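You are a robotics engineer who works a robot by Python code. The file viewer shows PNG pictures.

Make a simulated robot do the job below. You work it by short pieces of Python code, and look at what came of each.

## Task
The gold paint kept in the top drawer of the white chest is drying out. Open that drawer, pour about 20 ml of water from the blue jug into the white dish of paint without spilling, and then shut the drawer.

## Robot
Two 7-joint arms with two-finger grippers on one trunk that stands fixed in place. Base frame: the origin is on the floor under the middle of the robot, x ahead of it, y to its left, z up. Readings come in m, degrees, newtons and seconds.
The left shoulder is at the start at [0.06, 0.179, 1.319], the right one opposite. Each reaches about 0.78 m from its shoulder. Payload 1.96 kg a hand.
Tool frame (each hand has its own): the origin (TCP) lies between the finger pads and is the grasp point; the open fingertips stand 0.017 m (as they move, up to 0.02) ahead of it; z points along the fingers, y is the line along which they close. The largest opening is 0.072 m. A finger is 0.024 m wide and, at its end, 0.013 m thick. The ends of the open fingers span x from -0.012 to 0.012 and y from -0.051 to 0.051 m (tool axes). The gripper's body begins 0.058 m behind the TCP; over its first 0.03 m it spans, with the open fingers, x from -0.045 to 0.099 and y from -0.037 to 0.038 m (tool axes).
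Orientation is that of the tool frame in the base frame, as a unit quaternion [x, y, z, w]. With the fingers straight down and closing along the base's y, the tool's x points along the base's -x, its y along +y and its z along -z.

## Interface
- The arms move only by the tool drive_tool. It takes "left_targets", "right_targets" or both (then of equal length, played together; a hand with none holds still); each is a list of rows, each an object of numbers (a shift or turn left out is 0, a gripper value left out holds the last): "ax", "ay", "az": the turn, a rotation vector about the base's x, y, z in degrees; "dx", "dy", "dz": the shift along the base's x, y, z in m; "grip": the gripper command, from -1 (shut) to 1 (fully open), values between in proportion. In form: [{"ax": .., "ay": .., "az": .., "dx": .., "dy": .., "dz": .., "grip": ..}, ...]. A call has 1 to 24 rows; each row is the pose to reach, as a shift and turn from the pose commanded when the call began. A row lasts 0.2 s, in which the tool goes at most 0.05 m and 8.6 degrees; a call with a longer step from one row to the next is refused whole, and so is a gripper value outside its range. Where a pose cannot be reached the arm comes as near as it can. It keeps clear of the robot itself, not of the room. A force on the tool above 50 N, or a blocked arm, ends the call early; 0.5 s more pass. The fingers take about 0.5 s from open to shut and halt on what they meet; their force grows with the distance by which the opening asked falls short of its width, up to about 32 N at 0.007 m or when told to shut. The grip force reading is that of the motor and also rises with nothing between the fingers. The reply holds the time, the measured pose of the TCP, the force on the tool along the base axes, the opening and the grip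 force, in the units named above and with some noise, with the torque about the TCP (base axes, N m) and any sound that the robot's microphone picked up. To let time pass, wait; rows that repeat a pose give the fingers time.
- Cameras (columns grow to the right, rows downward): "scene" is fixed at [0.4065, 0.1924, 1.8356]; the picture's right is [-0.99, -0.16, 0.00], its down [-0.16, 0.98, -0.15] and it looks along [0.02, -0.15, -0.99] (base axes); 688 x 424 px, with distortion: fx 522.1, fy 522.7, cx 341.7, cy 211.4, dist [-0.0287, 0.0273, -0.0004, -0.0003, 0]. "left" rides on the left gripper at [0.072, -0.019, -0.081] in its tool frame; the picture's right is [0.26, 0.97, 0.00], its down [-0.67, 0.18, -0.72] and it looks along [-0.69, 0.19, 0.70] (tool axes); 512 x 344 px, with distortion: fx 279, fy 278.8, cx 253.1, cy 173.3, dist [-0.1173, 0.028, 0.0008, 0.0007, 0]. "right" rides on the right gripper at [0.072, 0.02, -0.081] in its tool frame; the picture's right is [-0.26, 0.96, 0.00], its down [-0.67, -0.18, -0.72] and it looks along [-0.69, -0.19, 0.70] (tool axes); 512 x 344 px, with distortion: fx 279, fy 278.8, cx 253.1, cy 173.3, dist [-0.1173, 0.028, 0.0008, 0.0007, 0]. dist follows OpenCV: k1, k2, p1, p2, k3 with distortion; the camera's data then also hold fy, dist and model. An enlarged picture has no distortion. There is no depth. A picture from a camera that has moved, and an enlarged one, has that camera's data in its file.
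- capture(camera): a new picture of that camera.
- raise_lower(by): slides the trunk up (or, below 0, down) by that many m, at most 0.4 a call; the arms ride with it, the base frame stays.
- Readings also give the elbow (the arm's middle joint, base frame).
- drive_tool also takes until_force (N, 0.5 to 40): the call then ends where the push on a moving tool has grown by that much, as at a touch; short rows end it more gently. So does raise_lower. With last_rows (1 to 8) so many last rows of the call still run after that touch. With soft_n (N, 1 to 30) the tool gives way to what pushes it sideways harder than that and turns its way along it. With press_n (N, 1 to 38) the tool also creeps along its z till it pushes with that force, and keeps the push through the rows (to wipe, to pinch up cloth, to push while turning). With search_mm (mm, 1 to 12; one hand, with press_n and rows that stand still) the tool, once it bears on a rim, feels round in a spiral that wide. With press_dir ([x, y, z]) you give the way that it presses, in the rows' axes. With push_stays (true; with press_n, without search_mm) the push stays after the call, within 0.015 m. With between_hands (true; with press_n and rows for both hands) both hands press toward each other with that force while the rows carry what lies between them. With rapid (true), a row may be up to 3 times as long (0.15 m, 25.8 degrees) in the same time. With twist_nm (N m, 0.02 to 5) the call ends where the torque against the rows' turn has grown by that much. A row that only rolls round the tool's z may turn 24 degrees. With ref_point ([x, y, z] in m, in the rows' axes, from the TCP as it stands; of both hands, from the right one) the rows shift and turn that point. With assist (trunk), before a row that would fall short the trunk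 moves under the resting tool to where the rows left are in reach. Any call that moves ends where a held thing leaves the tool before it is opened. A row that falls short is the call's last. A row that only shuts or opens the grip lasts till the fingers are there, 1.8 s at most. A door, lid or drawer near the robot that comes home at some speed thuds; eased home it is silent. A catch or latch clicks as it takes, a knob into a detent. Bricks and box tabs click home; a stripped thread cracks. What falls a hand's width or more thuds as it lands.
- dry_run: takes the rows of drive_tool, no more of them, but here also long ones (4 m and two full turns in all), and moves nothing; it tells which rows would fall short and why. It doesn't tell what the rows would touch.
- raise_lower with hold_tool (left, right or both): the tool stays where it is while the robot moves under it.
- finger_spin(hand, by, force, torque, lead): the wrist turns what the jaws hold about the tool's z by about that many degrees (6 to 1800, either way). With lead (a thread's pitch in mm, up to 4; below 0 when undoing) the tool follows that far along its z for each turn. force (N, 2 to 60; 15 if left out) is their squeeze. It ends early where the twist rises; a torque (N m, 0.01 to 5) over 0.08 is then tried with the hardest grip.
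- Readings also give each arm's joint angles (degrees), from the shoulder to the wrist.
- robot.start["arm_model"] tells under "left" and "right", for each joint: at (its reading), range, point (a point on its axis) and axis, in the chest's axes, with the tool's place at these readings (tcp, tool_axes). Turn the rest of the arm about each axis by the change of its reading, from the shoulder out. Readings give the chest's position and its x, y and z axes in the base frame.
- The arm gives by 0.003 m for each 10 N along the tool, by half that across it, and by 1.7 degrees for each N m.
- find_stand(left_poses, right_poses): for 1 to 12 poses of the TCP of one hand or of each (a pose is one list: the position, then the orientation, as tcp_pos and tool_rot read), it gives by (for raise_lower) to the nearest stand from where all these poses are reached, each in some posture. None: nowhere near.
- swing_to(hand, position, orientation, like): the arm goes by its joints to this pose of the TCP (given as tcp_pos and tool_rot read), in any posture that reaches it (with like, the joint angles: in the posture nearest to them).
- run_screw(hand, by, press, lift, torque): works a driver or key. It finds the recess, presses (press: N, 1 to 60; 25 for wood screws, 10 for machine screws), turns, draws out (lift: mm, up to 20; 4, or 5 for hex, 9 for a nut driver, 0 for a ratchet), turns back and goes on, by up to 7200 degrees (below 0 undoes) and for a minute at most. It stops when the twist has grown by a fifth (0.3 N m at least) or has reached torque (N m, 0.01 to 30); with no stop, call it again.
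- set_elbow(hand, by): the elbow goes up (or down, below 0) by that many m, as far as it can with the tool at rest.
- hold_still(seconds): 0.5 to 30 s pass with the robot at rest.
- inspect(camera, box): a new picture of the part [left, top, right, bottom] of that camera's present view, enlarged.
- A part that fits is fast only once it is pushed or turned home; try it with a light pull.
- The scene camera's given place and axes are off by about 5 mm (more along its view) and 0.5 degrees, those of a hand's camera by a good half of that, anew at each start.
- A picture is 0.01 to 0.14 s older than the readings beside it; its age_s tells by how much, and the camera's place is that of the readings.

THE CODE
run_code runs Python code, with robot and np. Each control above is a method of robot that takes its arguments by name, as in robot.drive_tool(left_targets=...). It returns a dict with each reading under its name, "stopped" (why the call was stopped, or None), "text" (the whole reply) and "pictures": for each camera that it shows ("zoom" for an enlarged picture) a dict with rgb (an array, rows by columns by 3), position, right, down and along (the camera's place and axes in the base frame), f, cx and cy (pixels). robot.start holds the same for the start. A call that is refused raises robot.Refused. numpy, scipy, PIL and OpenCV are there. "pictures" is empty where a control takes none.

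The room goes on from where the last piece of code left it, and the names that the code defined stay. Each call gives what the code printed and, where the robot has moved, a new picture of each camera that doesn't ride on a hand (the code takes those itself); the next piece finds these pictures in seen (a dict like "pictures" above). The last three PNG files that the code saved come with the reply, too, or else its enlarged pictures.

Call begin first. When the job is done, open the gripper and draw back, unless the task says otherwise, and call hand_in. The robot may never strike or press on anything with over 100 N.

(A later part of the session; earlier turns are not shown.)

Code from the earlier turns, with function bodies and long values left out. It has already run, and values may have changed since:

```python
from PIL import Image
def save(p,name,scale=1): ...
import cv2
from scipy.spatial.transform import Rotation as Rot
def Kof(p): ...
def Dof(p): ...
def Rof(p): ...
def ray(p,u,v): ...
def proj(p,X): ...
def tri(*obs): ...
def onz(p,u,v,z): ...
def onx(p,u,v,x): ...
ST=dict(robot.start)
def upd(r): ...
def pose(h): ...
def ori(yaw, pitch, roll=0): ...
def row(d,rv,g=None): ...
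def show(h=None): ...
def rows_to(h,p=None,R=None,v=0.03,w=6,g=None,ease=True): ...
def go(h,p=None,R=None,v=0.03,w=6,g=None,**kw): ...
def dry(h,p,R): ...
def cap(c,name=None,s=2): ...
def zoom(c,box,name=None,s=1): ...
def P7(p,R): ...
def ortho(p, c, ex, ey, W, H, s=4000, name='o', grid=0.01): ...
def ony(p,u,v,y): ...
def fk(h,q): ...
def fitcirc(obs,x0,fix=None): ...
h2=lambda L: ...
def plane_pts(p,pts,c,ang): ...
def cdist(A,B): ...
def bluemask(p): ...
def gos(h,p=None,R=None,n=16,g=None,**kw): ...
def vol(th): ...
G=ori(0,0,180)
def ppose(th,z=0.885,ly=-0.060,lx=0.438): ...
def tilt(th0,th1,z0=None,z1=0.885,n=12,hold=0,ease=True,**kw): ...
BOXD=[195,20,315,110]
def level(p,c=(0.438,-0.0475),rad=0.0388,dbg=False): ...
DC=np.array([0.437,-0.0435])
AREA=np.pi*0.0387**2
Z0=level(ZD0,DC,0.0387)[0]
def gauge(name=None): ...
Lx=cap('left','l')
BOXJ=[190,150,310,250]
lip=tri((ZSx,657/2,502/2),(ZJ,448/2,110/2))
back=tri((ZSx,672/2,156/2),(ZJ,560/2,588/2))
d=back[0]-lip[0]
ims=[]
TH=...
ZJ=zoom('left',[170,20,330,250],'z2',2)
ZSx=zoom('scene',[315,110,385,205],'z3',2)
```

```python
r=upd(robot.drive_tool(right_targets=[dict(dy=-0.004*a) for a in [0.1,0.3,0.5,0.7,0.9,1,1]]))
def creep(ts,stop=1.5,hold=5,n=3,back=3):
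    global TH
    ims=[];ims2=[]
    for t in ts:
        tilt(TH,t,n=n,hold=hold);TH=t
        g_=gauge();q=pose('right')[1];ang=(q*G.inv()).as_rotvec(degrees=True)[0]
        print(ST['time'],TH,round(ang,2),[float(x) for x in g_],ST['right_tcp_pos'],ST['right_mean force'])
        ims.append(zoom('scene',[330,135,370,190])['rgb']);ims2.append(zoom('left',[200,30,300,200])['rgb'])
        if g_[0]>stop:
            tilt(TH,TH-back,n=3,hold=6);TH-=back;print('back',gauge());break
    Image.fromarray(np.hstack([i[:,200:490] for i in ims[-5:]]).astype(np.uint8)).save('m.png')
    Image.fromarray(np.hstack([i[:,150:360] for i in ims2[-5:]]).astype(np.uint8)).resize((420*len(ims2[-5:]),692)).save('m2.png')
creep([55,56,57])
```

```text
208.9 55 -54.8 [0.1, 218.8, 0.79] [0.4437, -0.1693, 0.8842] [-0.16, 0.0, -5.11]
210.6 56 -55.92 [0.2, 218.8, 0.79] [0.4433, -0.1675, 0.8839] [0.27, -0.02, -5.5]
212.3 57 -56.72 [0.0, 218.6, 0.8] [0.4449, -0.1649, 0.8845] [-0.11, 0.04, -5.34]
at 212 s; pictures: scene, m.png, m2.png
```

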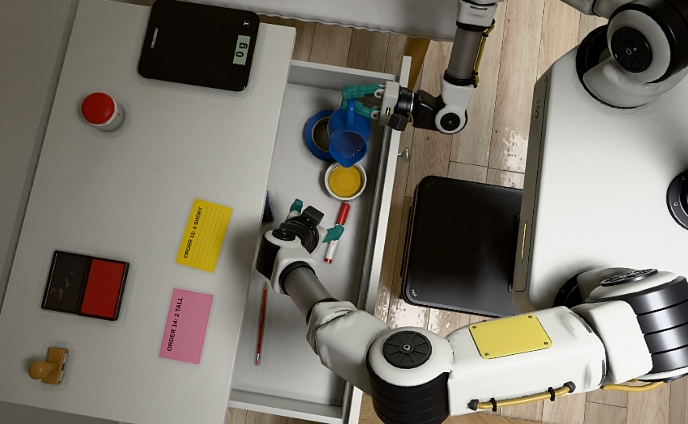

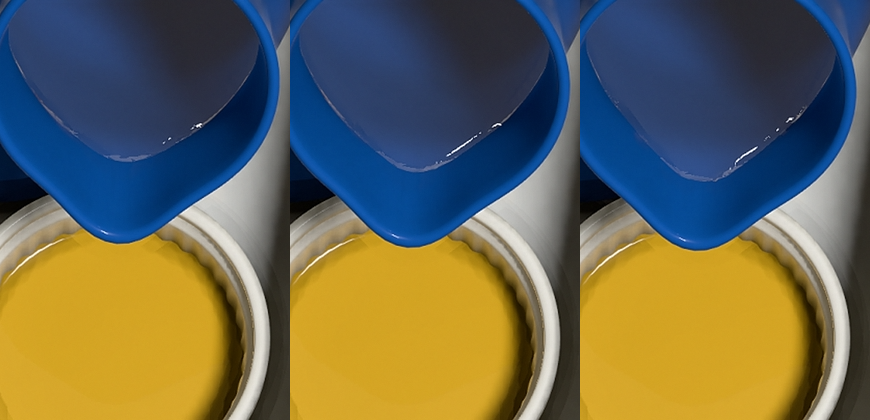

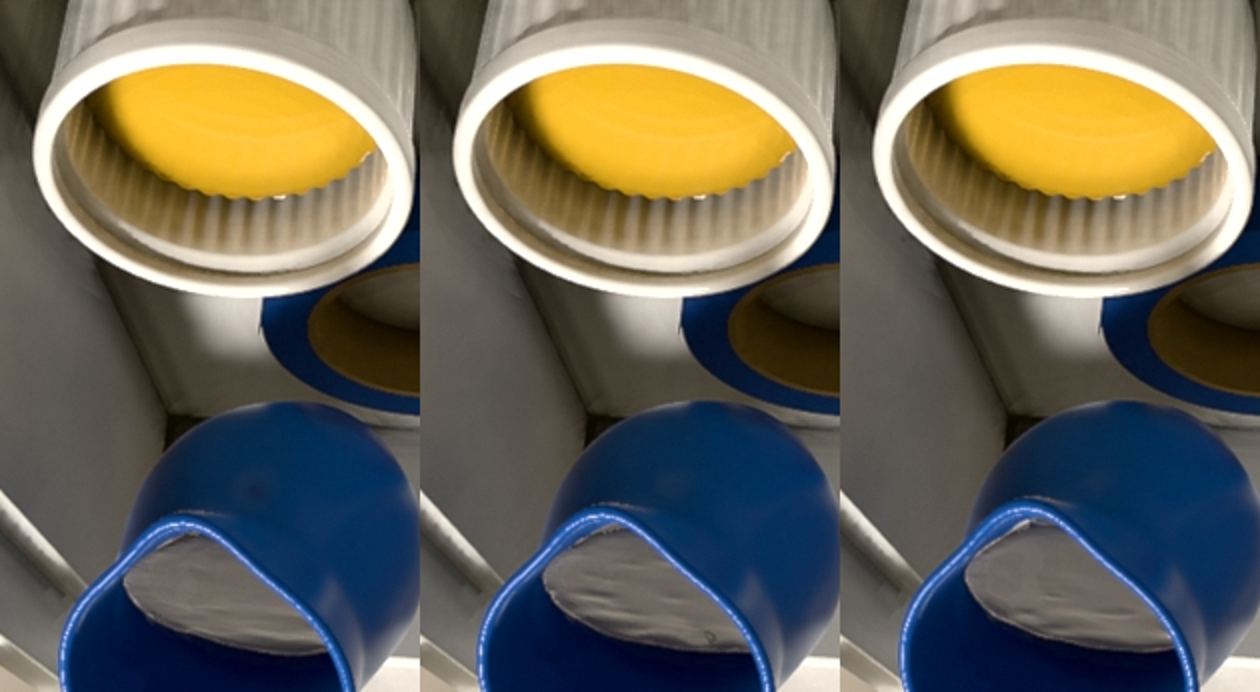

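```python
creep([58,59,60])
```

```text
215.5 58 -57.77 [-0.2, 218.7, 0.81] [0.4439, -0.1638, 0.8836] [0.09, 0.15, -5.31]
217.2 59 -58.61 [-0.2, 218.7, 0.81] [0.4435, -0.1637, 0.8838] [0.17, 0.14, -5.04]
218.9 60 -59.62 [-0.1, 218.8, 0.81] [0.444, -0.1618, 0.8836] [-0.25, 0.25, -5.33]
at 219 s; pictures: scene, m.png, m2.png
```

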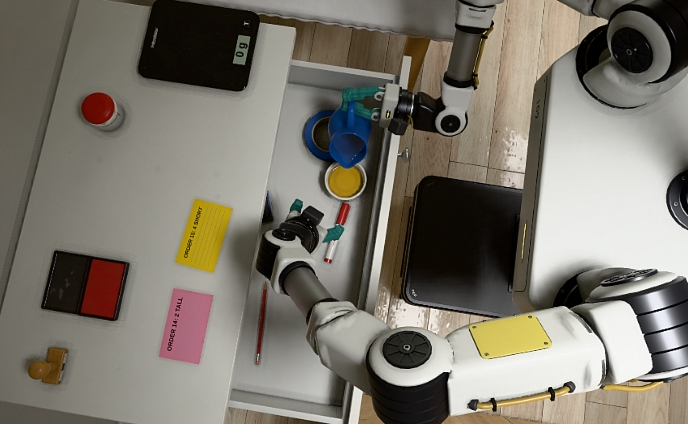

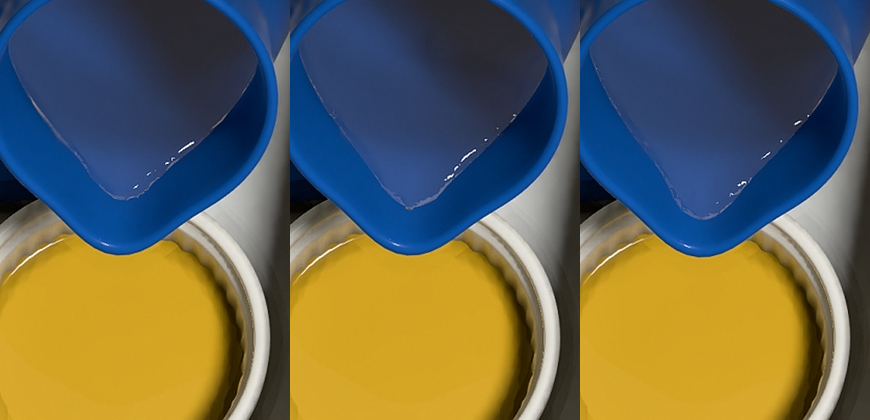

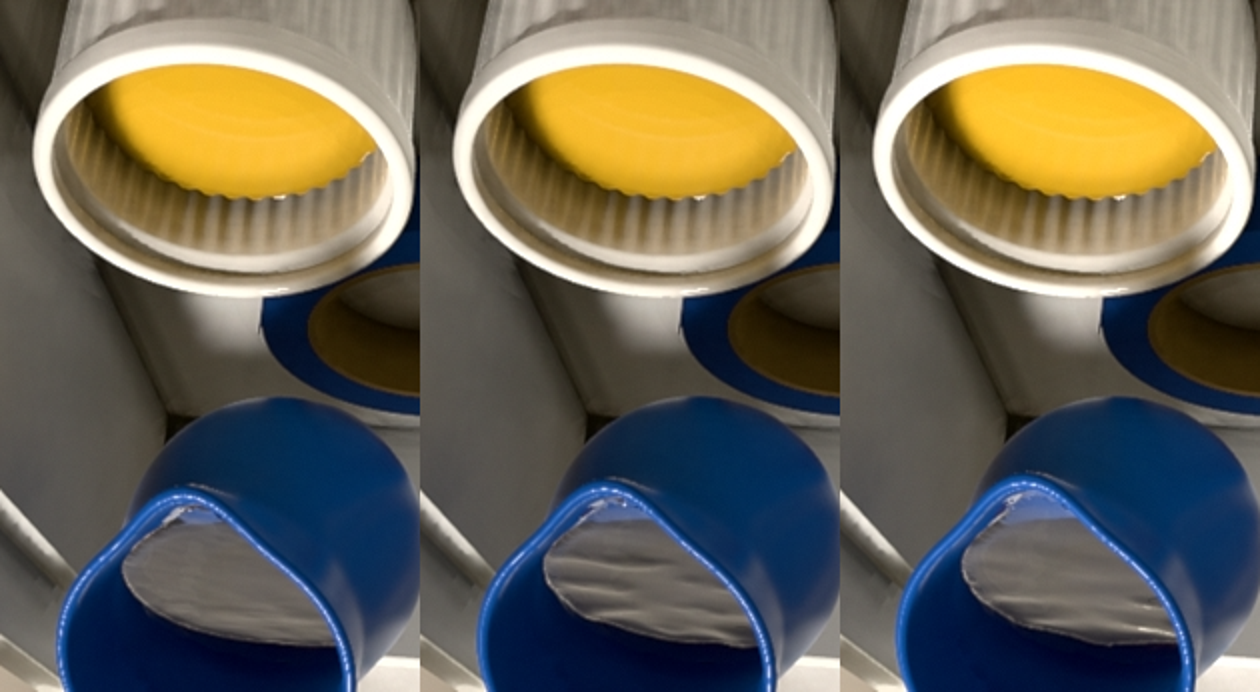

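```python
zs=zoom('scene',[330,135,370,190]);zl=zoom('left',[200,30,300,200])
print(tri((zs,200+700-580,252),(zl,150+(1030-840)/2,483/2)))
creep([61,61.7,62.4,63],stop=2.5)
```

```text
(array([ 0.4362, -0.0524,  0.8044]), [0.0016, 0.0016])
222.4 61 -60.64 [-0.1, 218.7, 0.82] [0.4446, -0.1592, 0.8848] [0.09, 0.22, -5.36]
224.1 61.7 -61.4 [-0.1, 214.6, 0.81] [0.445, -0.1575, 0.8844] [-0.01, 0.1, -5.29]
225.8 62.4 -62.16 [151.6, 282.1, 0.09] [0.4449, -0.157, 0.8846] [0.01, -0.07, -5.46]
back (np.float64(152.1), np.float64(293.4), np.float64(0.09))
at 228 s; pictures: scene, m.png, m2.png
```

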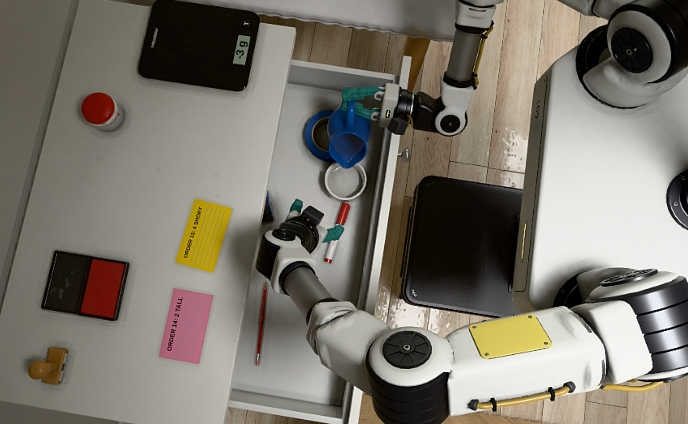

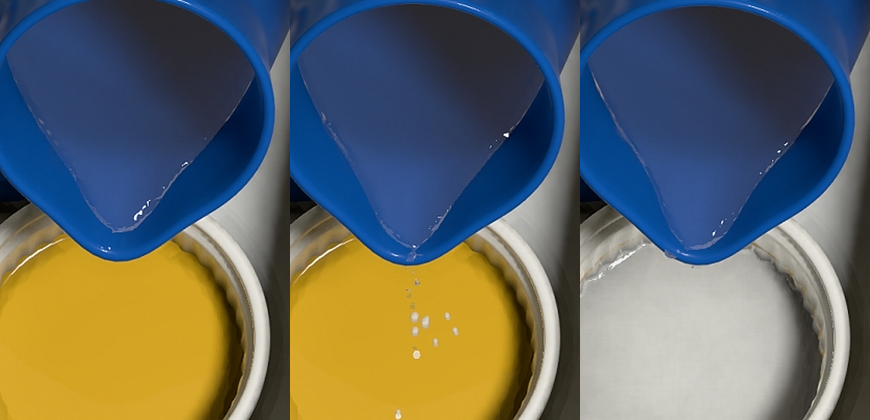

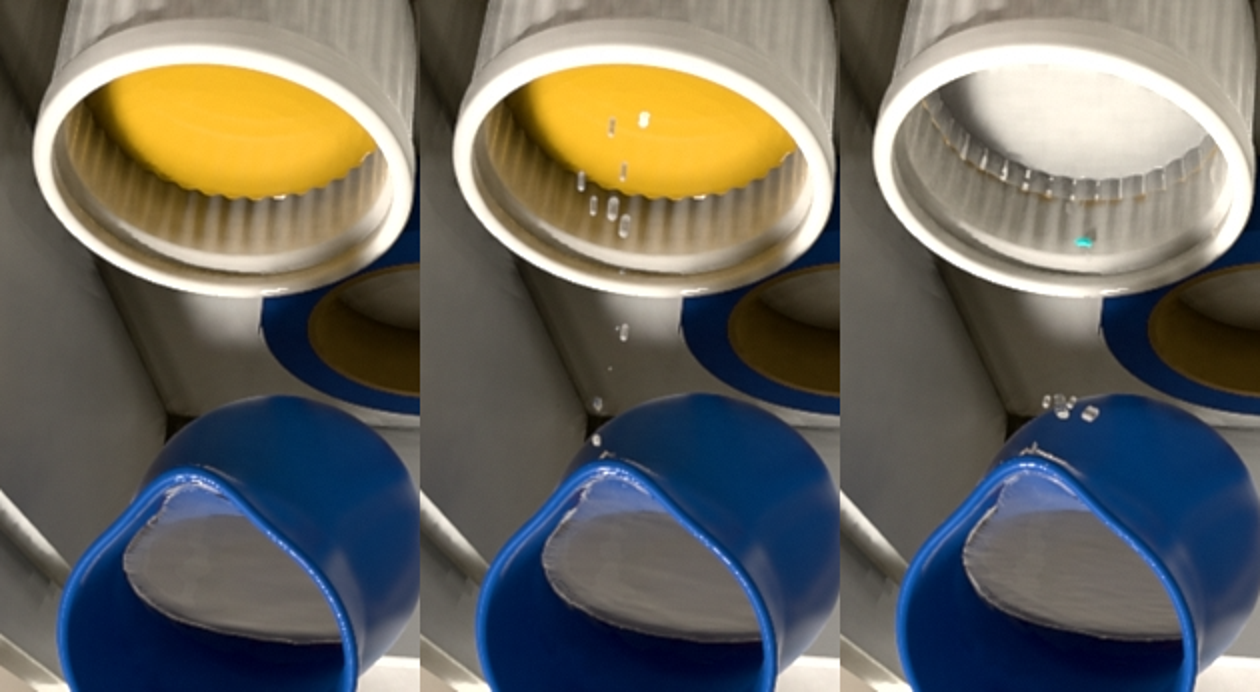

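```python
r=upd(robot.hold_still(seconds=30)); print(r['right_mean force'],r['right_torque'],TH)
ZD1=zoom('left',BOXD,'z1',2)
ZSx=zoom('scene',[290,110,400,225],'z3',2)
ZW=zoom('scene',[215,10,275,80],'z2')
```

```text
[0.01, -0.04, -5.24] [-0.12, -0.02, 0.0] 59.4
at 258 s; pictures: scene, z1.png, z3.png, z2.png
```

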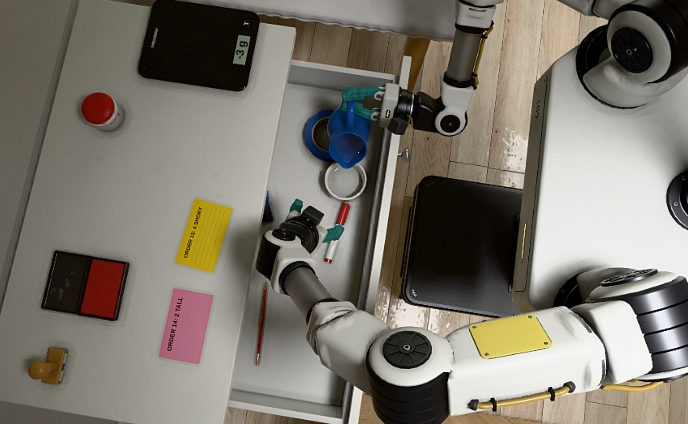

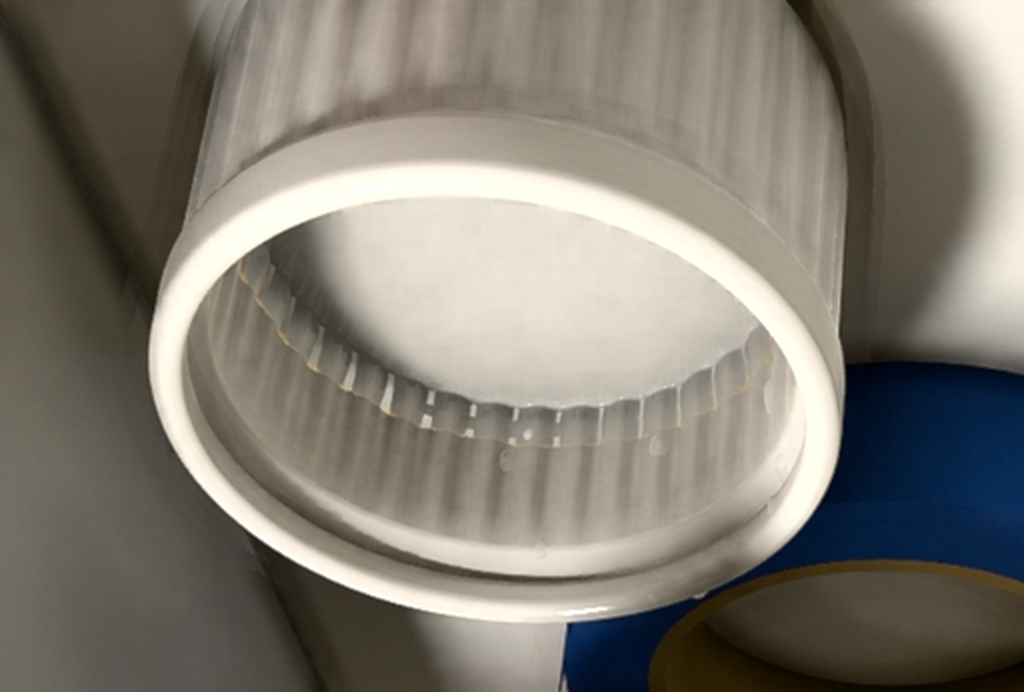

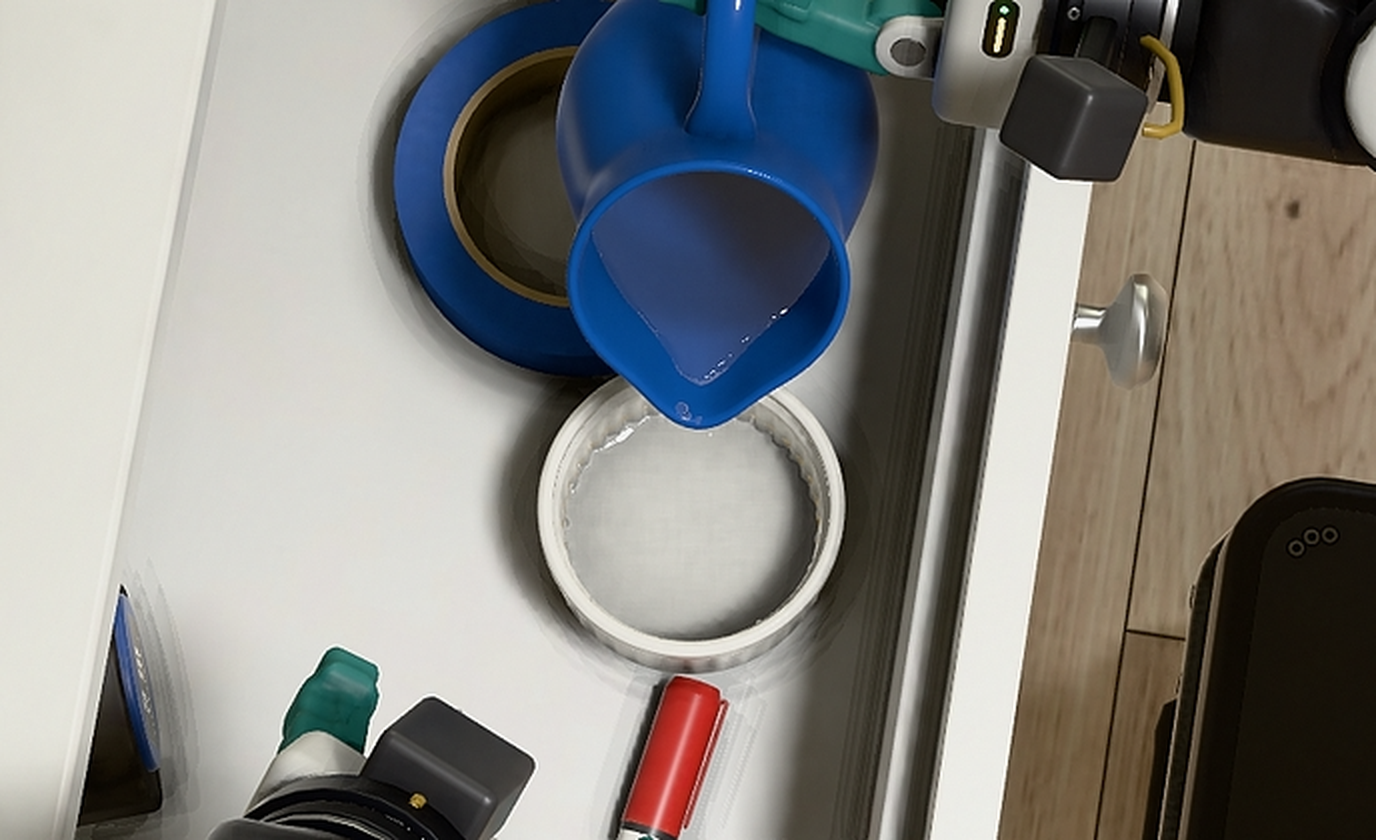

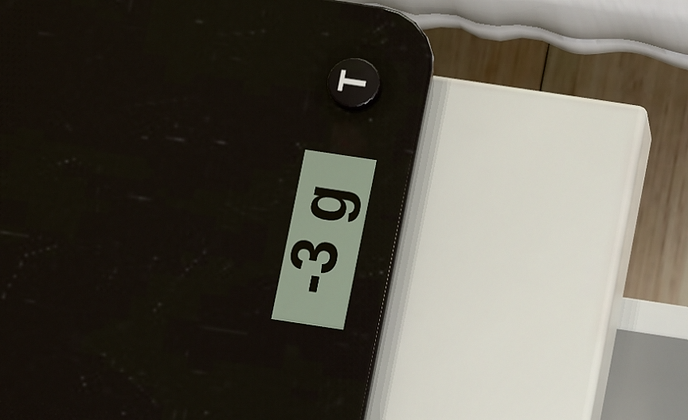

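```python
r=upd(robot.drive_tool(right_targets=[dict(dy=0.005*a,dz=-0.005*a) for a in [0.05,0.15,0.3,0.5,0.7,0.85,0.95,1,1,1]]))
r=upd(robot.hold_still(seconds=3)); show('right'); print(r['right_mean force'])
def hang(): return -(pose('right')[1]*G.inv()).as_rotvec(degrees=True)[0]
def dose(top,hold,rest=59.4):
    global TH
    tilt(TH,60.8,n=5,hold=3);TH=60.8
    tilt(TH,top,n=4,hold=hold);TH=top;a=hang()
    A=zoom('scene',[325,135,375,205]);B=zoom('left',[190,20,320,200])
    tilt(TH,rest,n=4,hold=4);TH=rest
    upd(robot.hold_still(seconds=30));print('top',a,'rest',hang(),'F',ST['right_mean force'])
    C=zoom('scene',[330,135,370,190])
    Image.fromarray(np.hstack([A['rgb'][:,150:540],cv2.resize(B['rgb'][:,120:400],(340,420)),C['rgb'][:,150:540]]).astype(np.uint8)).save('m.png')
    return zoom('left',BOXD,'z1',2),C
ref0=zoom('scene',[330,135,370,190],'z0');print(hang())
ZD2,C2=dose(63.2,6)
```

```text
right p [0.4434, -0.1571, 0.8795] q [0.613, 0.348, 0.617, 0.35] F [0.2, 0.6, -5.7] T [-0.13, 0.02, 0.01] w 0.0024 gf 28.9 
   j [47.8, 108.4, 27.2, 105.0, -49.4, -91.4, 78.0] elb [0.2391, -0.3478, 1.1249]
t 263.3 chest [0.0044, -0.0007, 1.2393] stopped None
[0.04, -0.01, -5.26]
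59.147854827474326
top 62.997337558790164 rest 59.43949286209289 F [0.01, -0.02, -5.23]
at 299 s; pictures: scene, z0.png, m.png, z1.png
```

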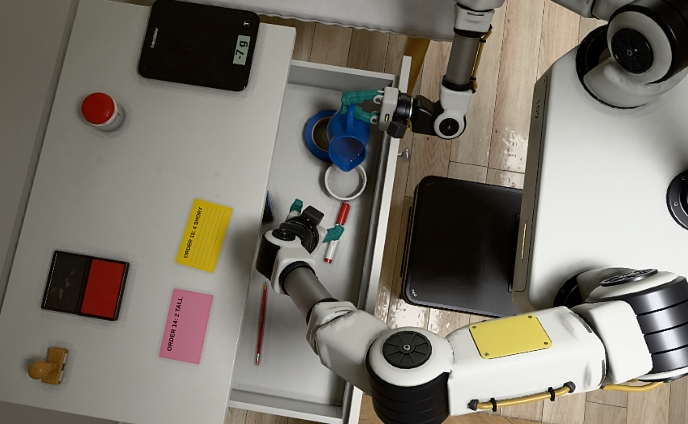

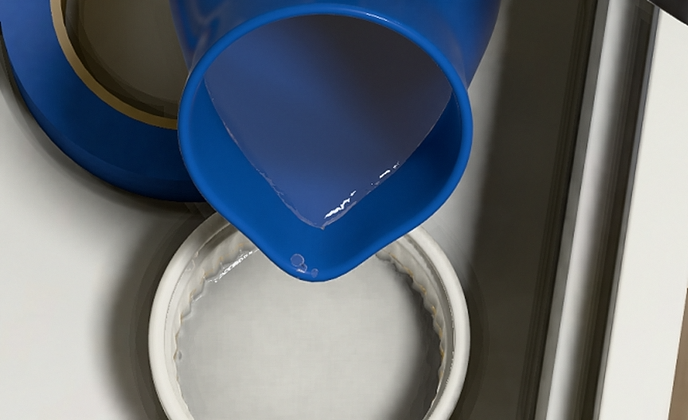

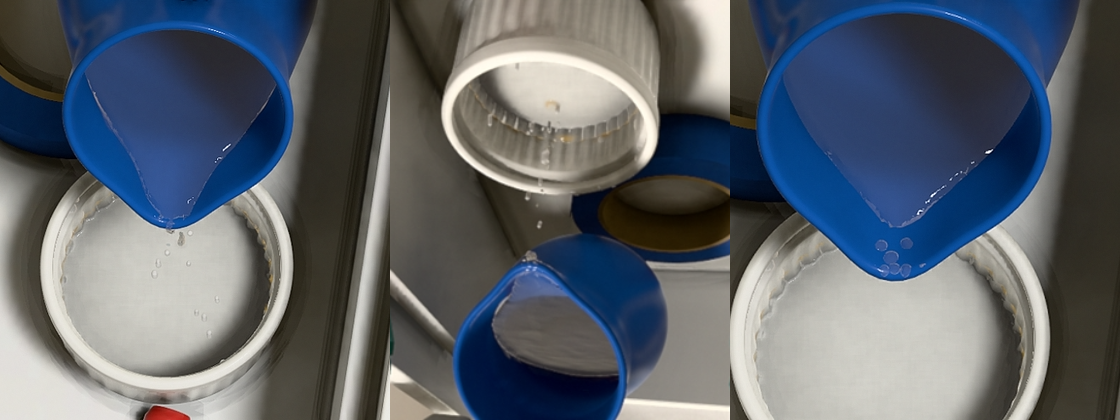

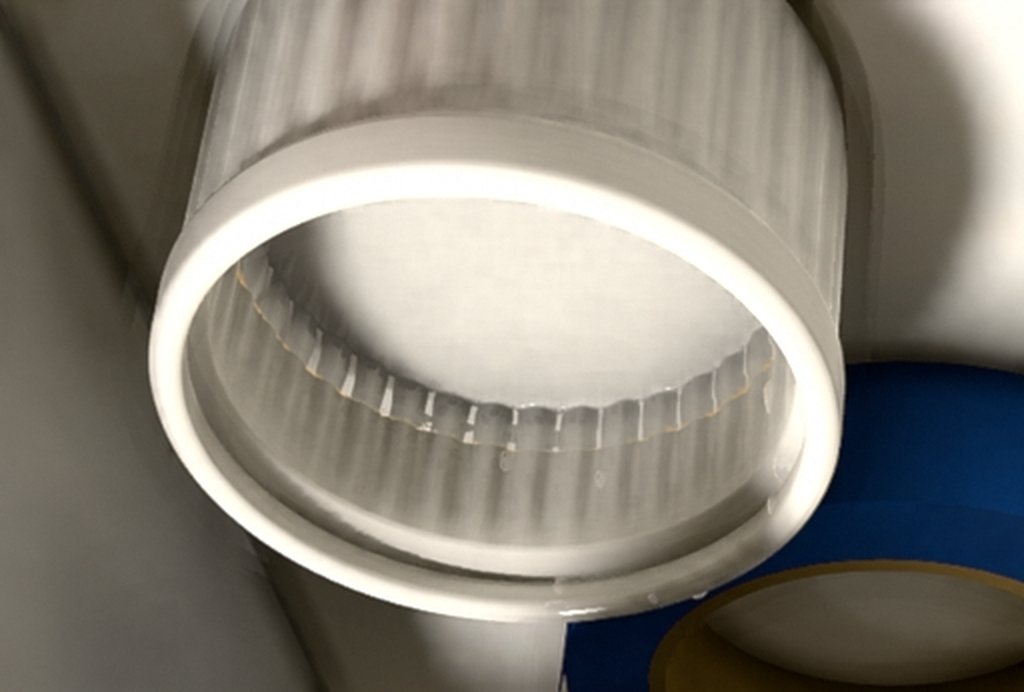

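```python
def zat(p,u,v,c=DC,rad=0.0387):
    o,d=ray(p,u,v);w=o[:2]-c;A=d[:2]@d[:2];B=2*w@d[:2];C=w@w-rad**2
    t=(-B+np.sqrt(max(B*B-4*A*C,0)))/(2*A);return o[2]+t*d[2]
def gauge2(p):
    a=np.asarray(p['rgb']).astype(float);y=(a[...,0]-a[...,2]);y=cv2.GaussianBlur(y,(0,0),0.7);y=y-cv2.blur(y,(1,11))
    zs=np.arange(0.701,0.716,0.0001);sc=[]
    an=np.radians(np.arange(-175,-55,1.0))
    for z in zs:
        X=np.c_[DC[0]+0.0387*np.cos(an),DC[1]+0.0387*np.sin(an),np.full(len(an),z)];uv=proj(p,X).astype(np.float32)
        sc.append(cv2.remap(y.astype(np.float32),uv[:,0][None],uv[:,1][None],cv2.INTER_LINEAR).mean())
    sc=np.convolve(sc,np.ones(5)/5,'same');return zs[np.argmax(sc)].round(4),round(float((zs[np.argmax(sc)]-Z0)*AREA*1e6),1),round(float(sc.max()),1)
print(gauge2(ZD1),gauge2(ZD2))
ZD3,C3=dose(64.2,6);print(gauge2(ZD3))
```

```text
(np.float64(0.7052), 4.1, 3.4) (np.float64(0.706), 7.8, 3.5)
top 63.94201602500567 rest 59.148018370066566 F [-0.01, -0.06, -5.19]
(np.float64(0.7068), 11.6, 3.6)
at 334 s; pictures: scene, m.png, z1.png
```

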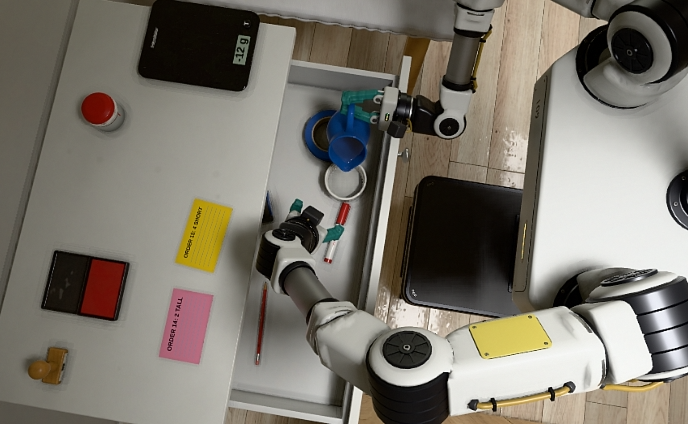

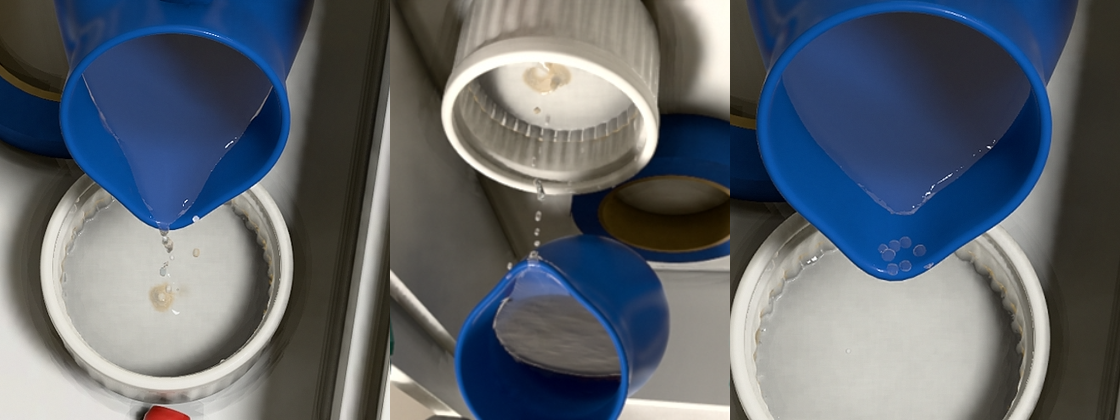

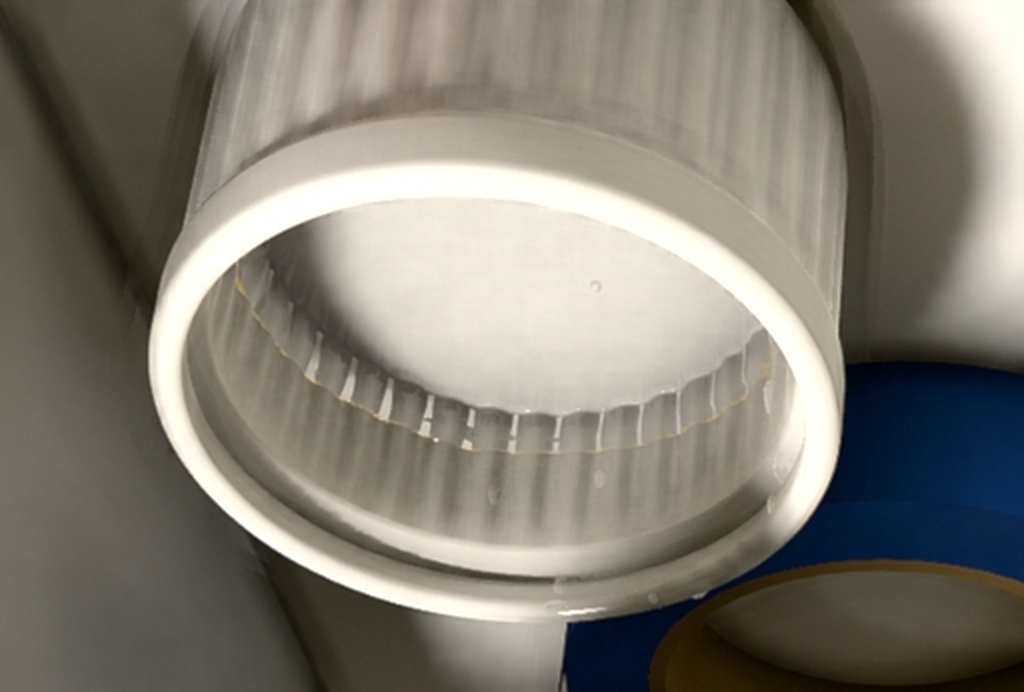

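```python
ZD4,C4=dose(65.3,7);print(gauge2(ZD4))
```

```text
top 64.88646588486093 rest 59.187777235840336 F [0.0, 0.02, -5.09]
(np.float64(0.7086), 20.1, 3.2)
at 370 s; pictures: scene, m.png, z1.png
```

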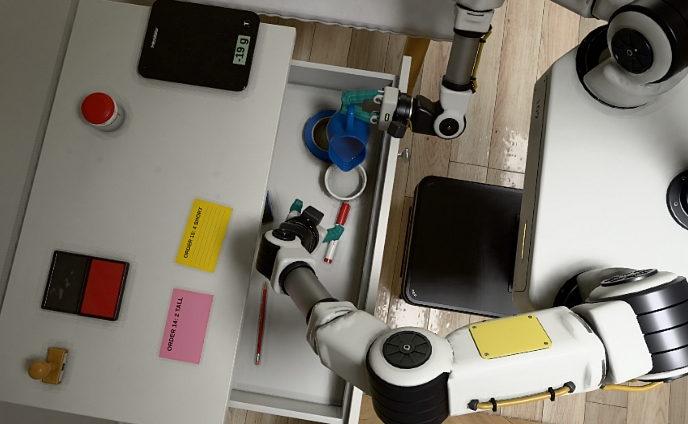

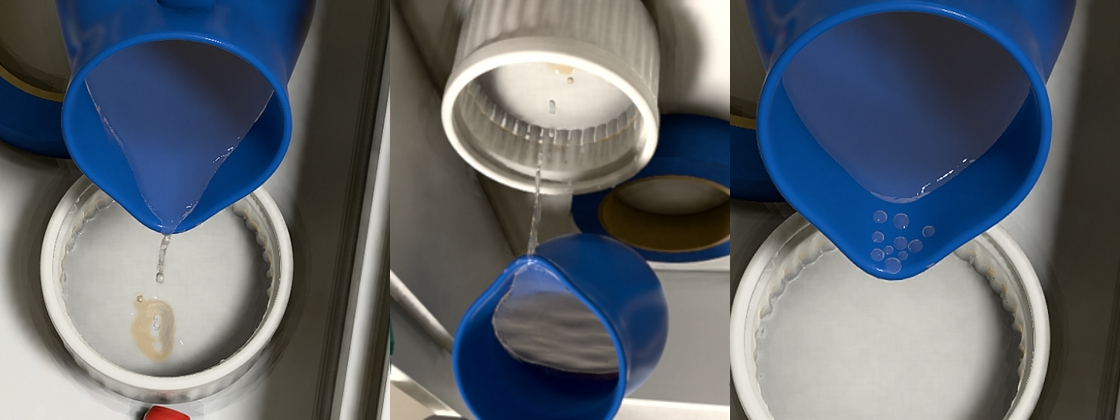

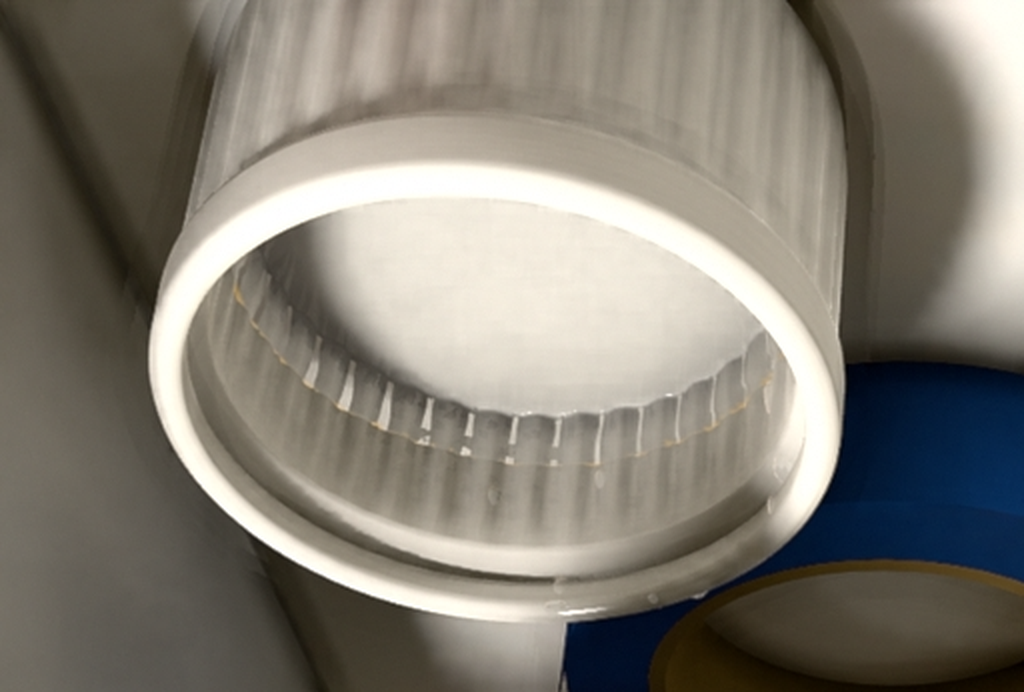

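```python
tilt(TH,30,0.885,0.895,n=18);TH=30
tilt(TH,5,0.895,0.93,n=18,hold=3);TH=5; show('right')
R20=cap('right','r')
p,R=pose('right')
gos('right',[0.46,-0.20,1.0],None,n=12)
gos('right',[0.62,-0.23,1.0],None,n=16); show('right')
ZSx=zoom('scene',[290,90,400,225],'z3',2)
go('left',[0.46,0.06,0.93],ori(-105,85),v=0.02)
Lx=cap('left'); c=proj(Lx,[[0.44,-0.08,0.69]])[0]
ZLx=zoom('left',[c[0]-100,c[1]-80,c[0]+100,c[1]+70],'z2',2)
```

```text
right p [0.4438, -0.1895, 0.9247] q [0.707, 0.029, 0.706, 0.03] F [0.0, -0.4, -4.4] T [-0.43, -0.03, -0.02] w 0.0013 gf 28.7 
   j [63.4, 103.2, 30.7, 115.7, -56.1, -81.9, 126.5] elb [0.1901, -0.3978, 1.1504]
t 378.5 chest [0.0043, -0.0009, 1.2393] stopped None
right p [0.6202, -0.2283, 0.9997] q [0.707, 0.029, 0.706, 0.03] F [0.2, 0.0, -6.1] T [-0.43, -0.01, 0.0] w 0.0014 gf 29.0 
   j [54.4, 94.1, 50.8, 96.0, -40.5, -57.5, 132.5] elb [0.2394, -0.3807, 1.1996]
t 384.7 chest [0.0034, -0.0001, 1.24] stopped None
at 386 s; pictures: scene, r.png, z3.png, z2.png
```

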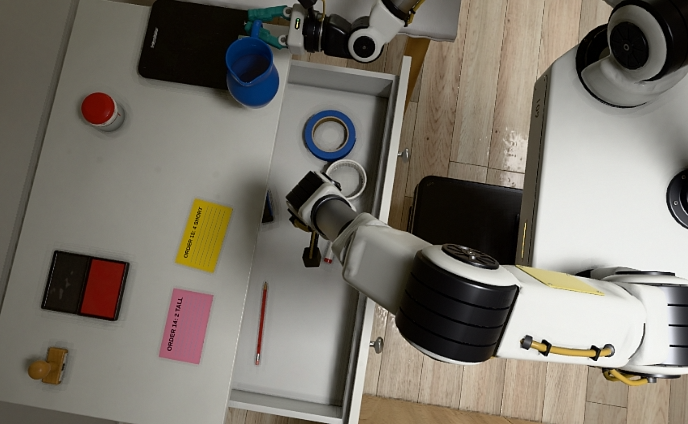

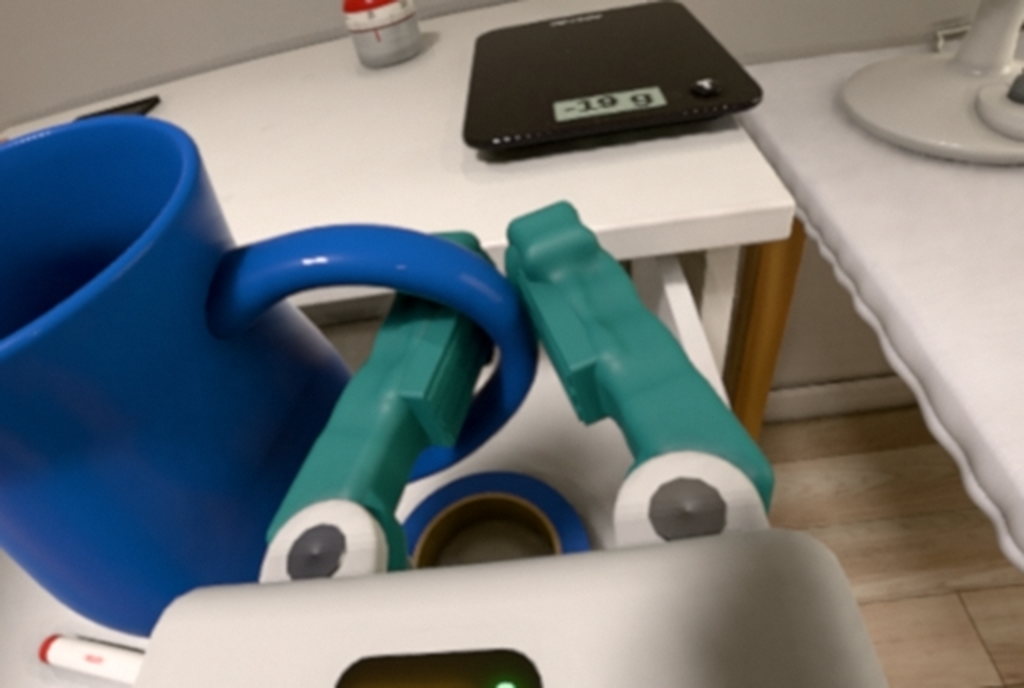

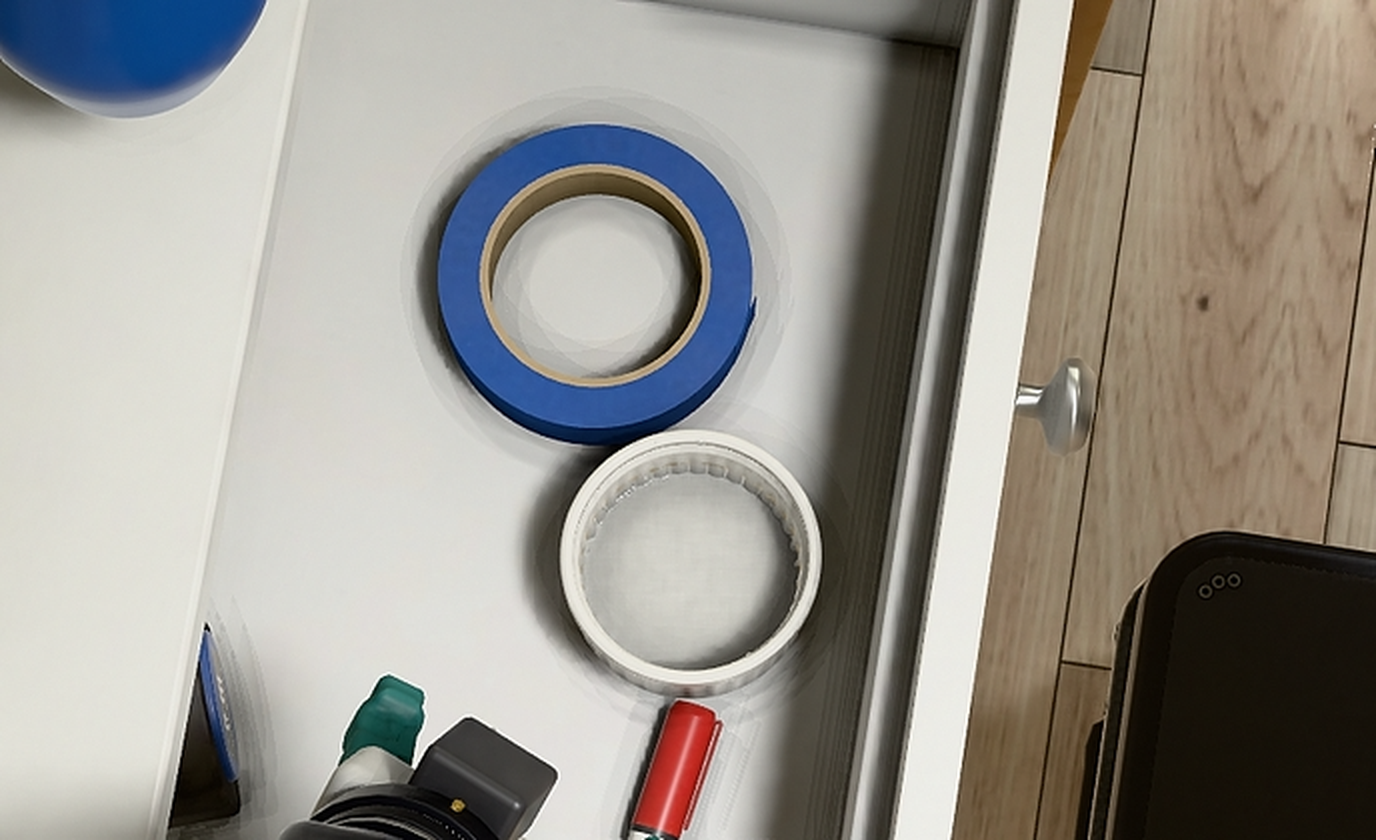

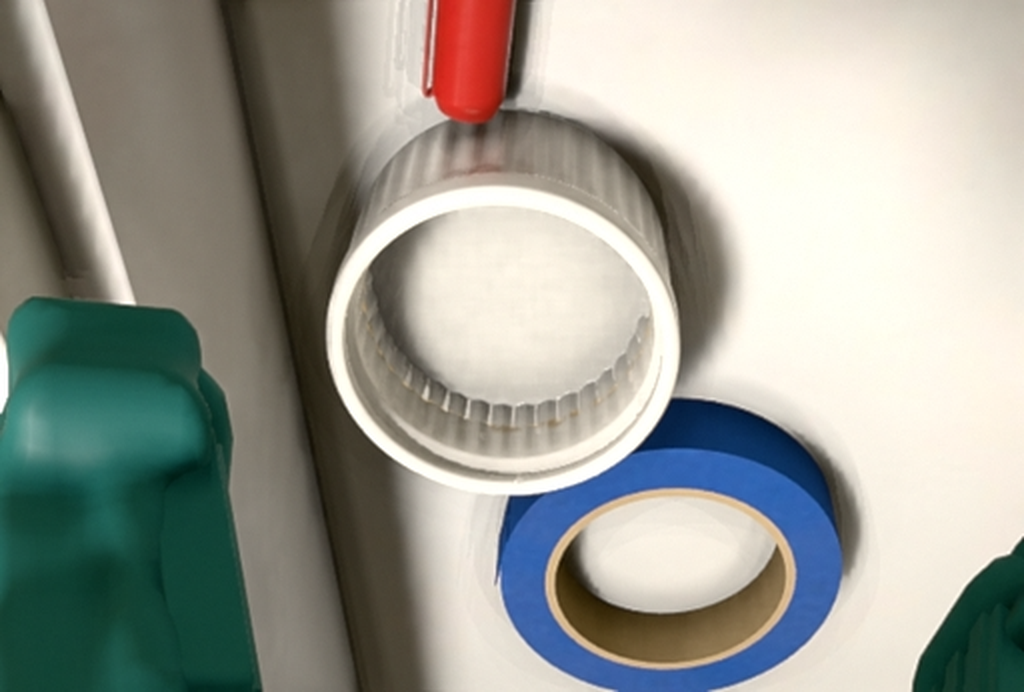

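```python
go('left',[0.50,0.14,1.10],ori(-80,75))
go('left',[0.58,0.12,1.25],ori(-62,52))
r=upd(robot.raise_lower(by=-0.265,hold_tool='right')); show()
p,R=pose('right')
gos('right',[0.765,-0.317,0.99],Rot.from_euler('z',-2,degrees=True)*R,n=20); show('right')
Lx=cap('left','l'); c=proj(Lx,[[0.765,-0.235,0.96]])[0]
ZLx=zoom('left',[c[0]-60,c[1]-50,c[0]+60,c[1]+50],'z2',2)
R21=cap('right','r')
```

```text
left p [0.5793, 0.1207, 0.9878] q [0.484, 0.811, -0.169, 0.28] F [0.2, 0.1, 0.6] T [0.02, 0.03, 0.0] w 0.0719 gf 0.1 
   j [41.8, 37.8, 54.1, 80.8, 4.1, 54.4, -63.3] elb [0.2132, 0.2787, 1.1819]
right p [0.6194, -0.228, 1.0004] q [0.707, 0.029, 0.706, 0.031] F [0.1, -0.1, -5.3] T [-0.45, -0.04, 0.01] w 0.0014 gf 28.9 
   j [67.7, 57.1, 75.8, 115.1, -2.4, -43.9, 122.2] elb [0.1775, -0.379, 1.1183]
t 394.4 chest [0.0032, -0.0006, 0.9775] stopped None
right p [0.7644, -0.3167, 0.9892] q [0.707, 0.017, 0.705, 0.042] F [-0.2, -0.3, -4.9] T [-0.43, -0.01, -0.01] w 0.0014 gf 28.5 
   j [46.8, 75.2, 70.3, 64.5, -12.4, -18.5, 121.1] elb [0.2637, -0.3487, 1.038]
t 398.8 chest [0.0021, -0.0008, 0.977] stopped None
at 399 s; pictures: scene, l.png, z2.png, r.png
```

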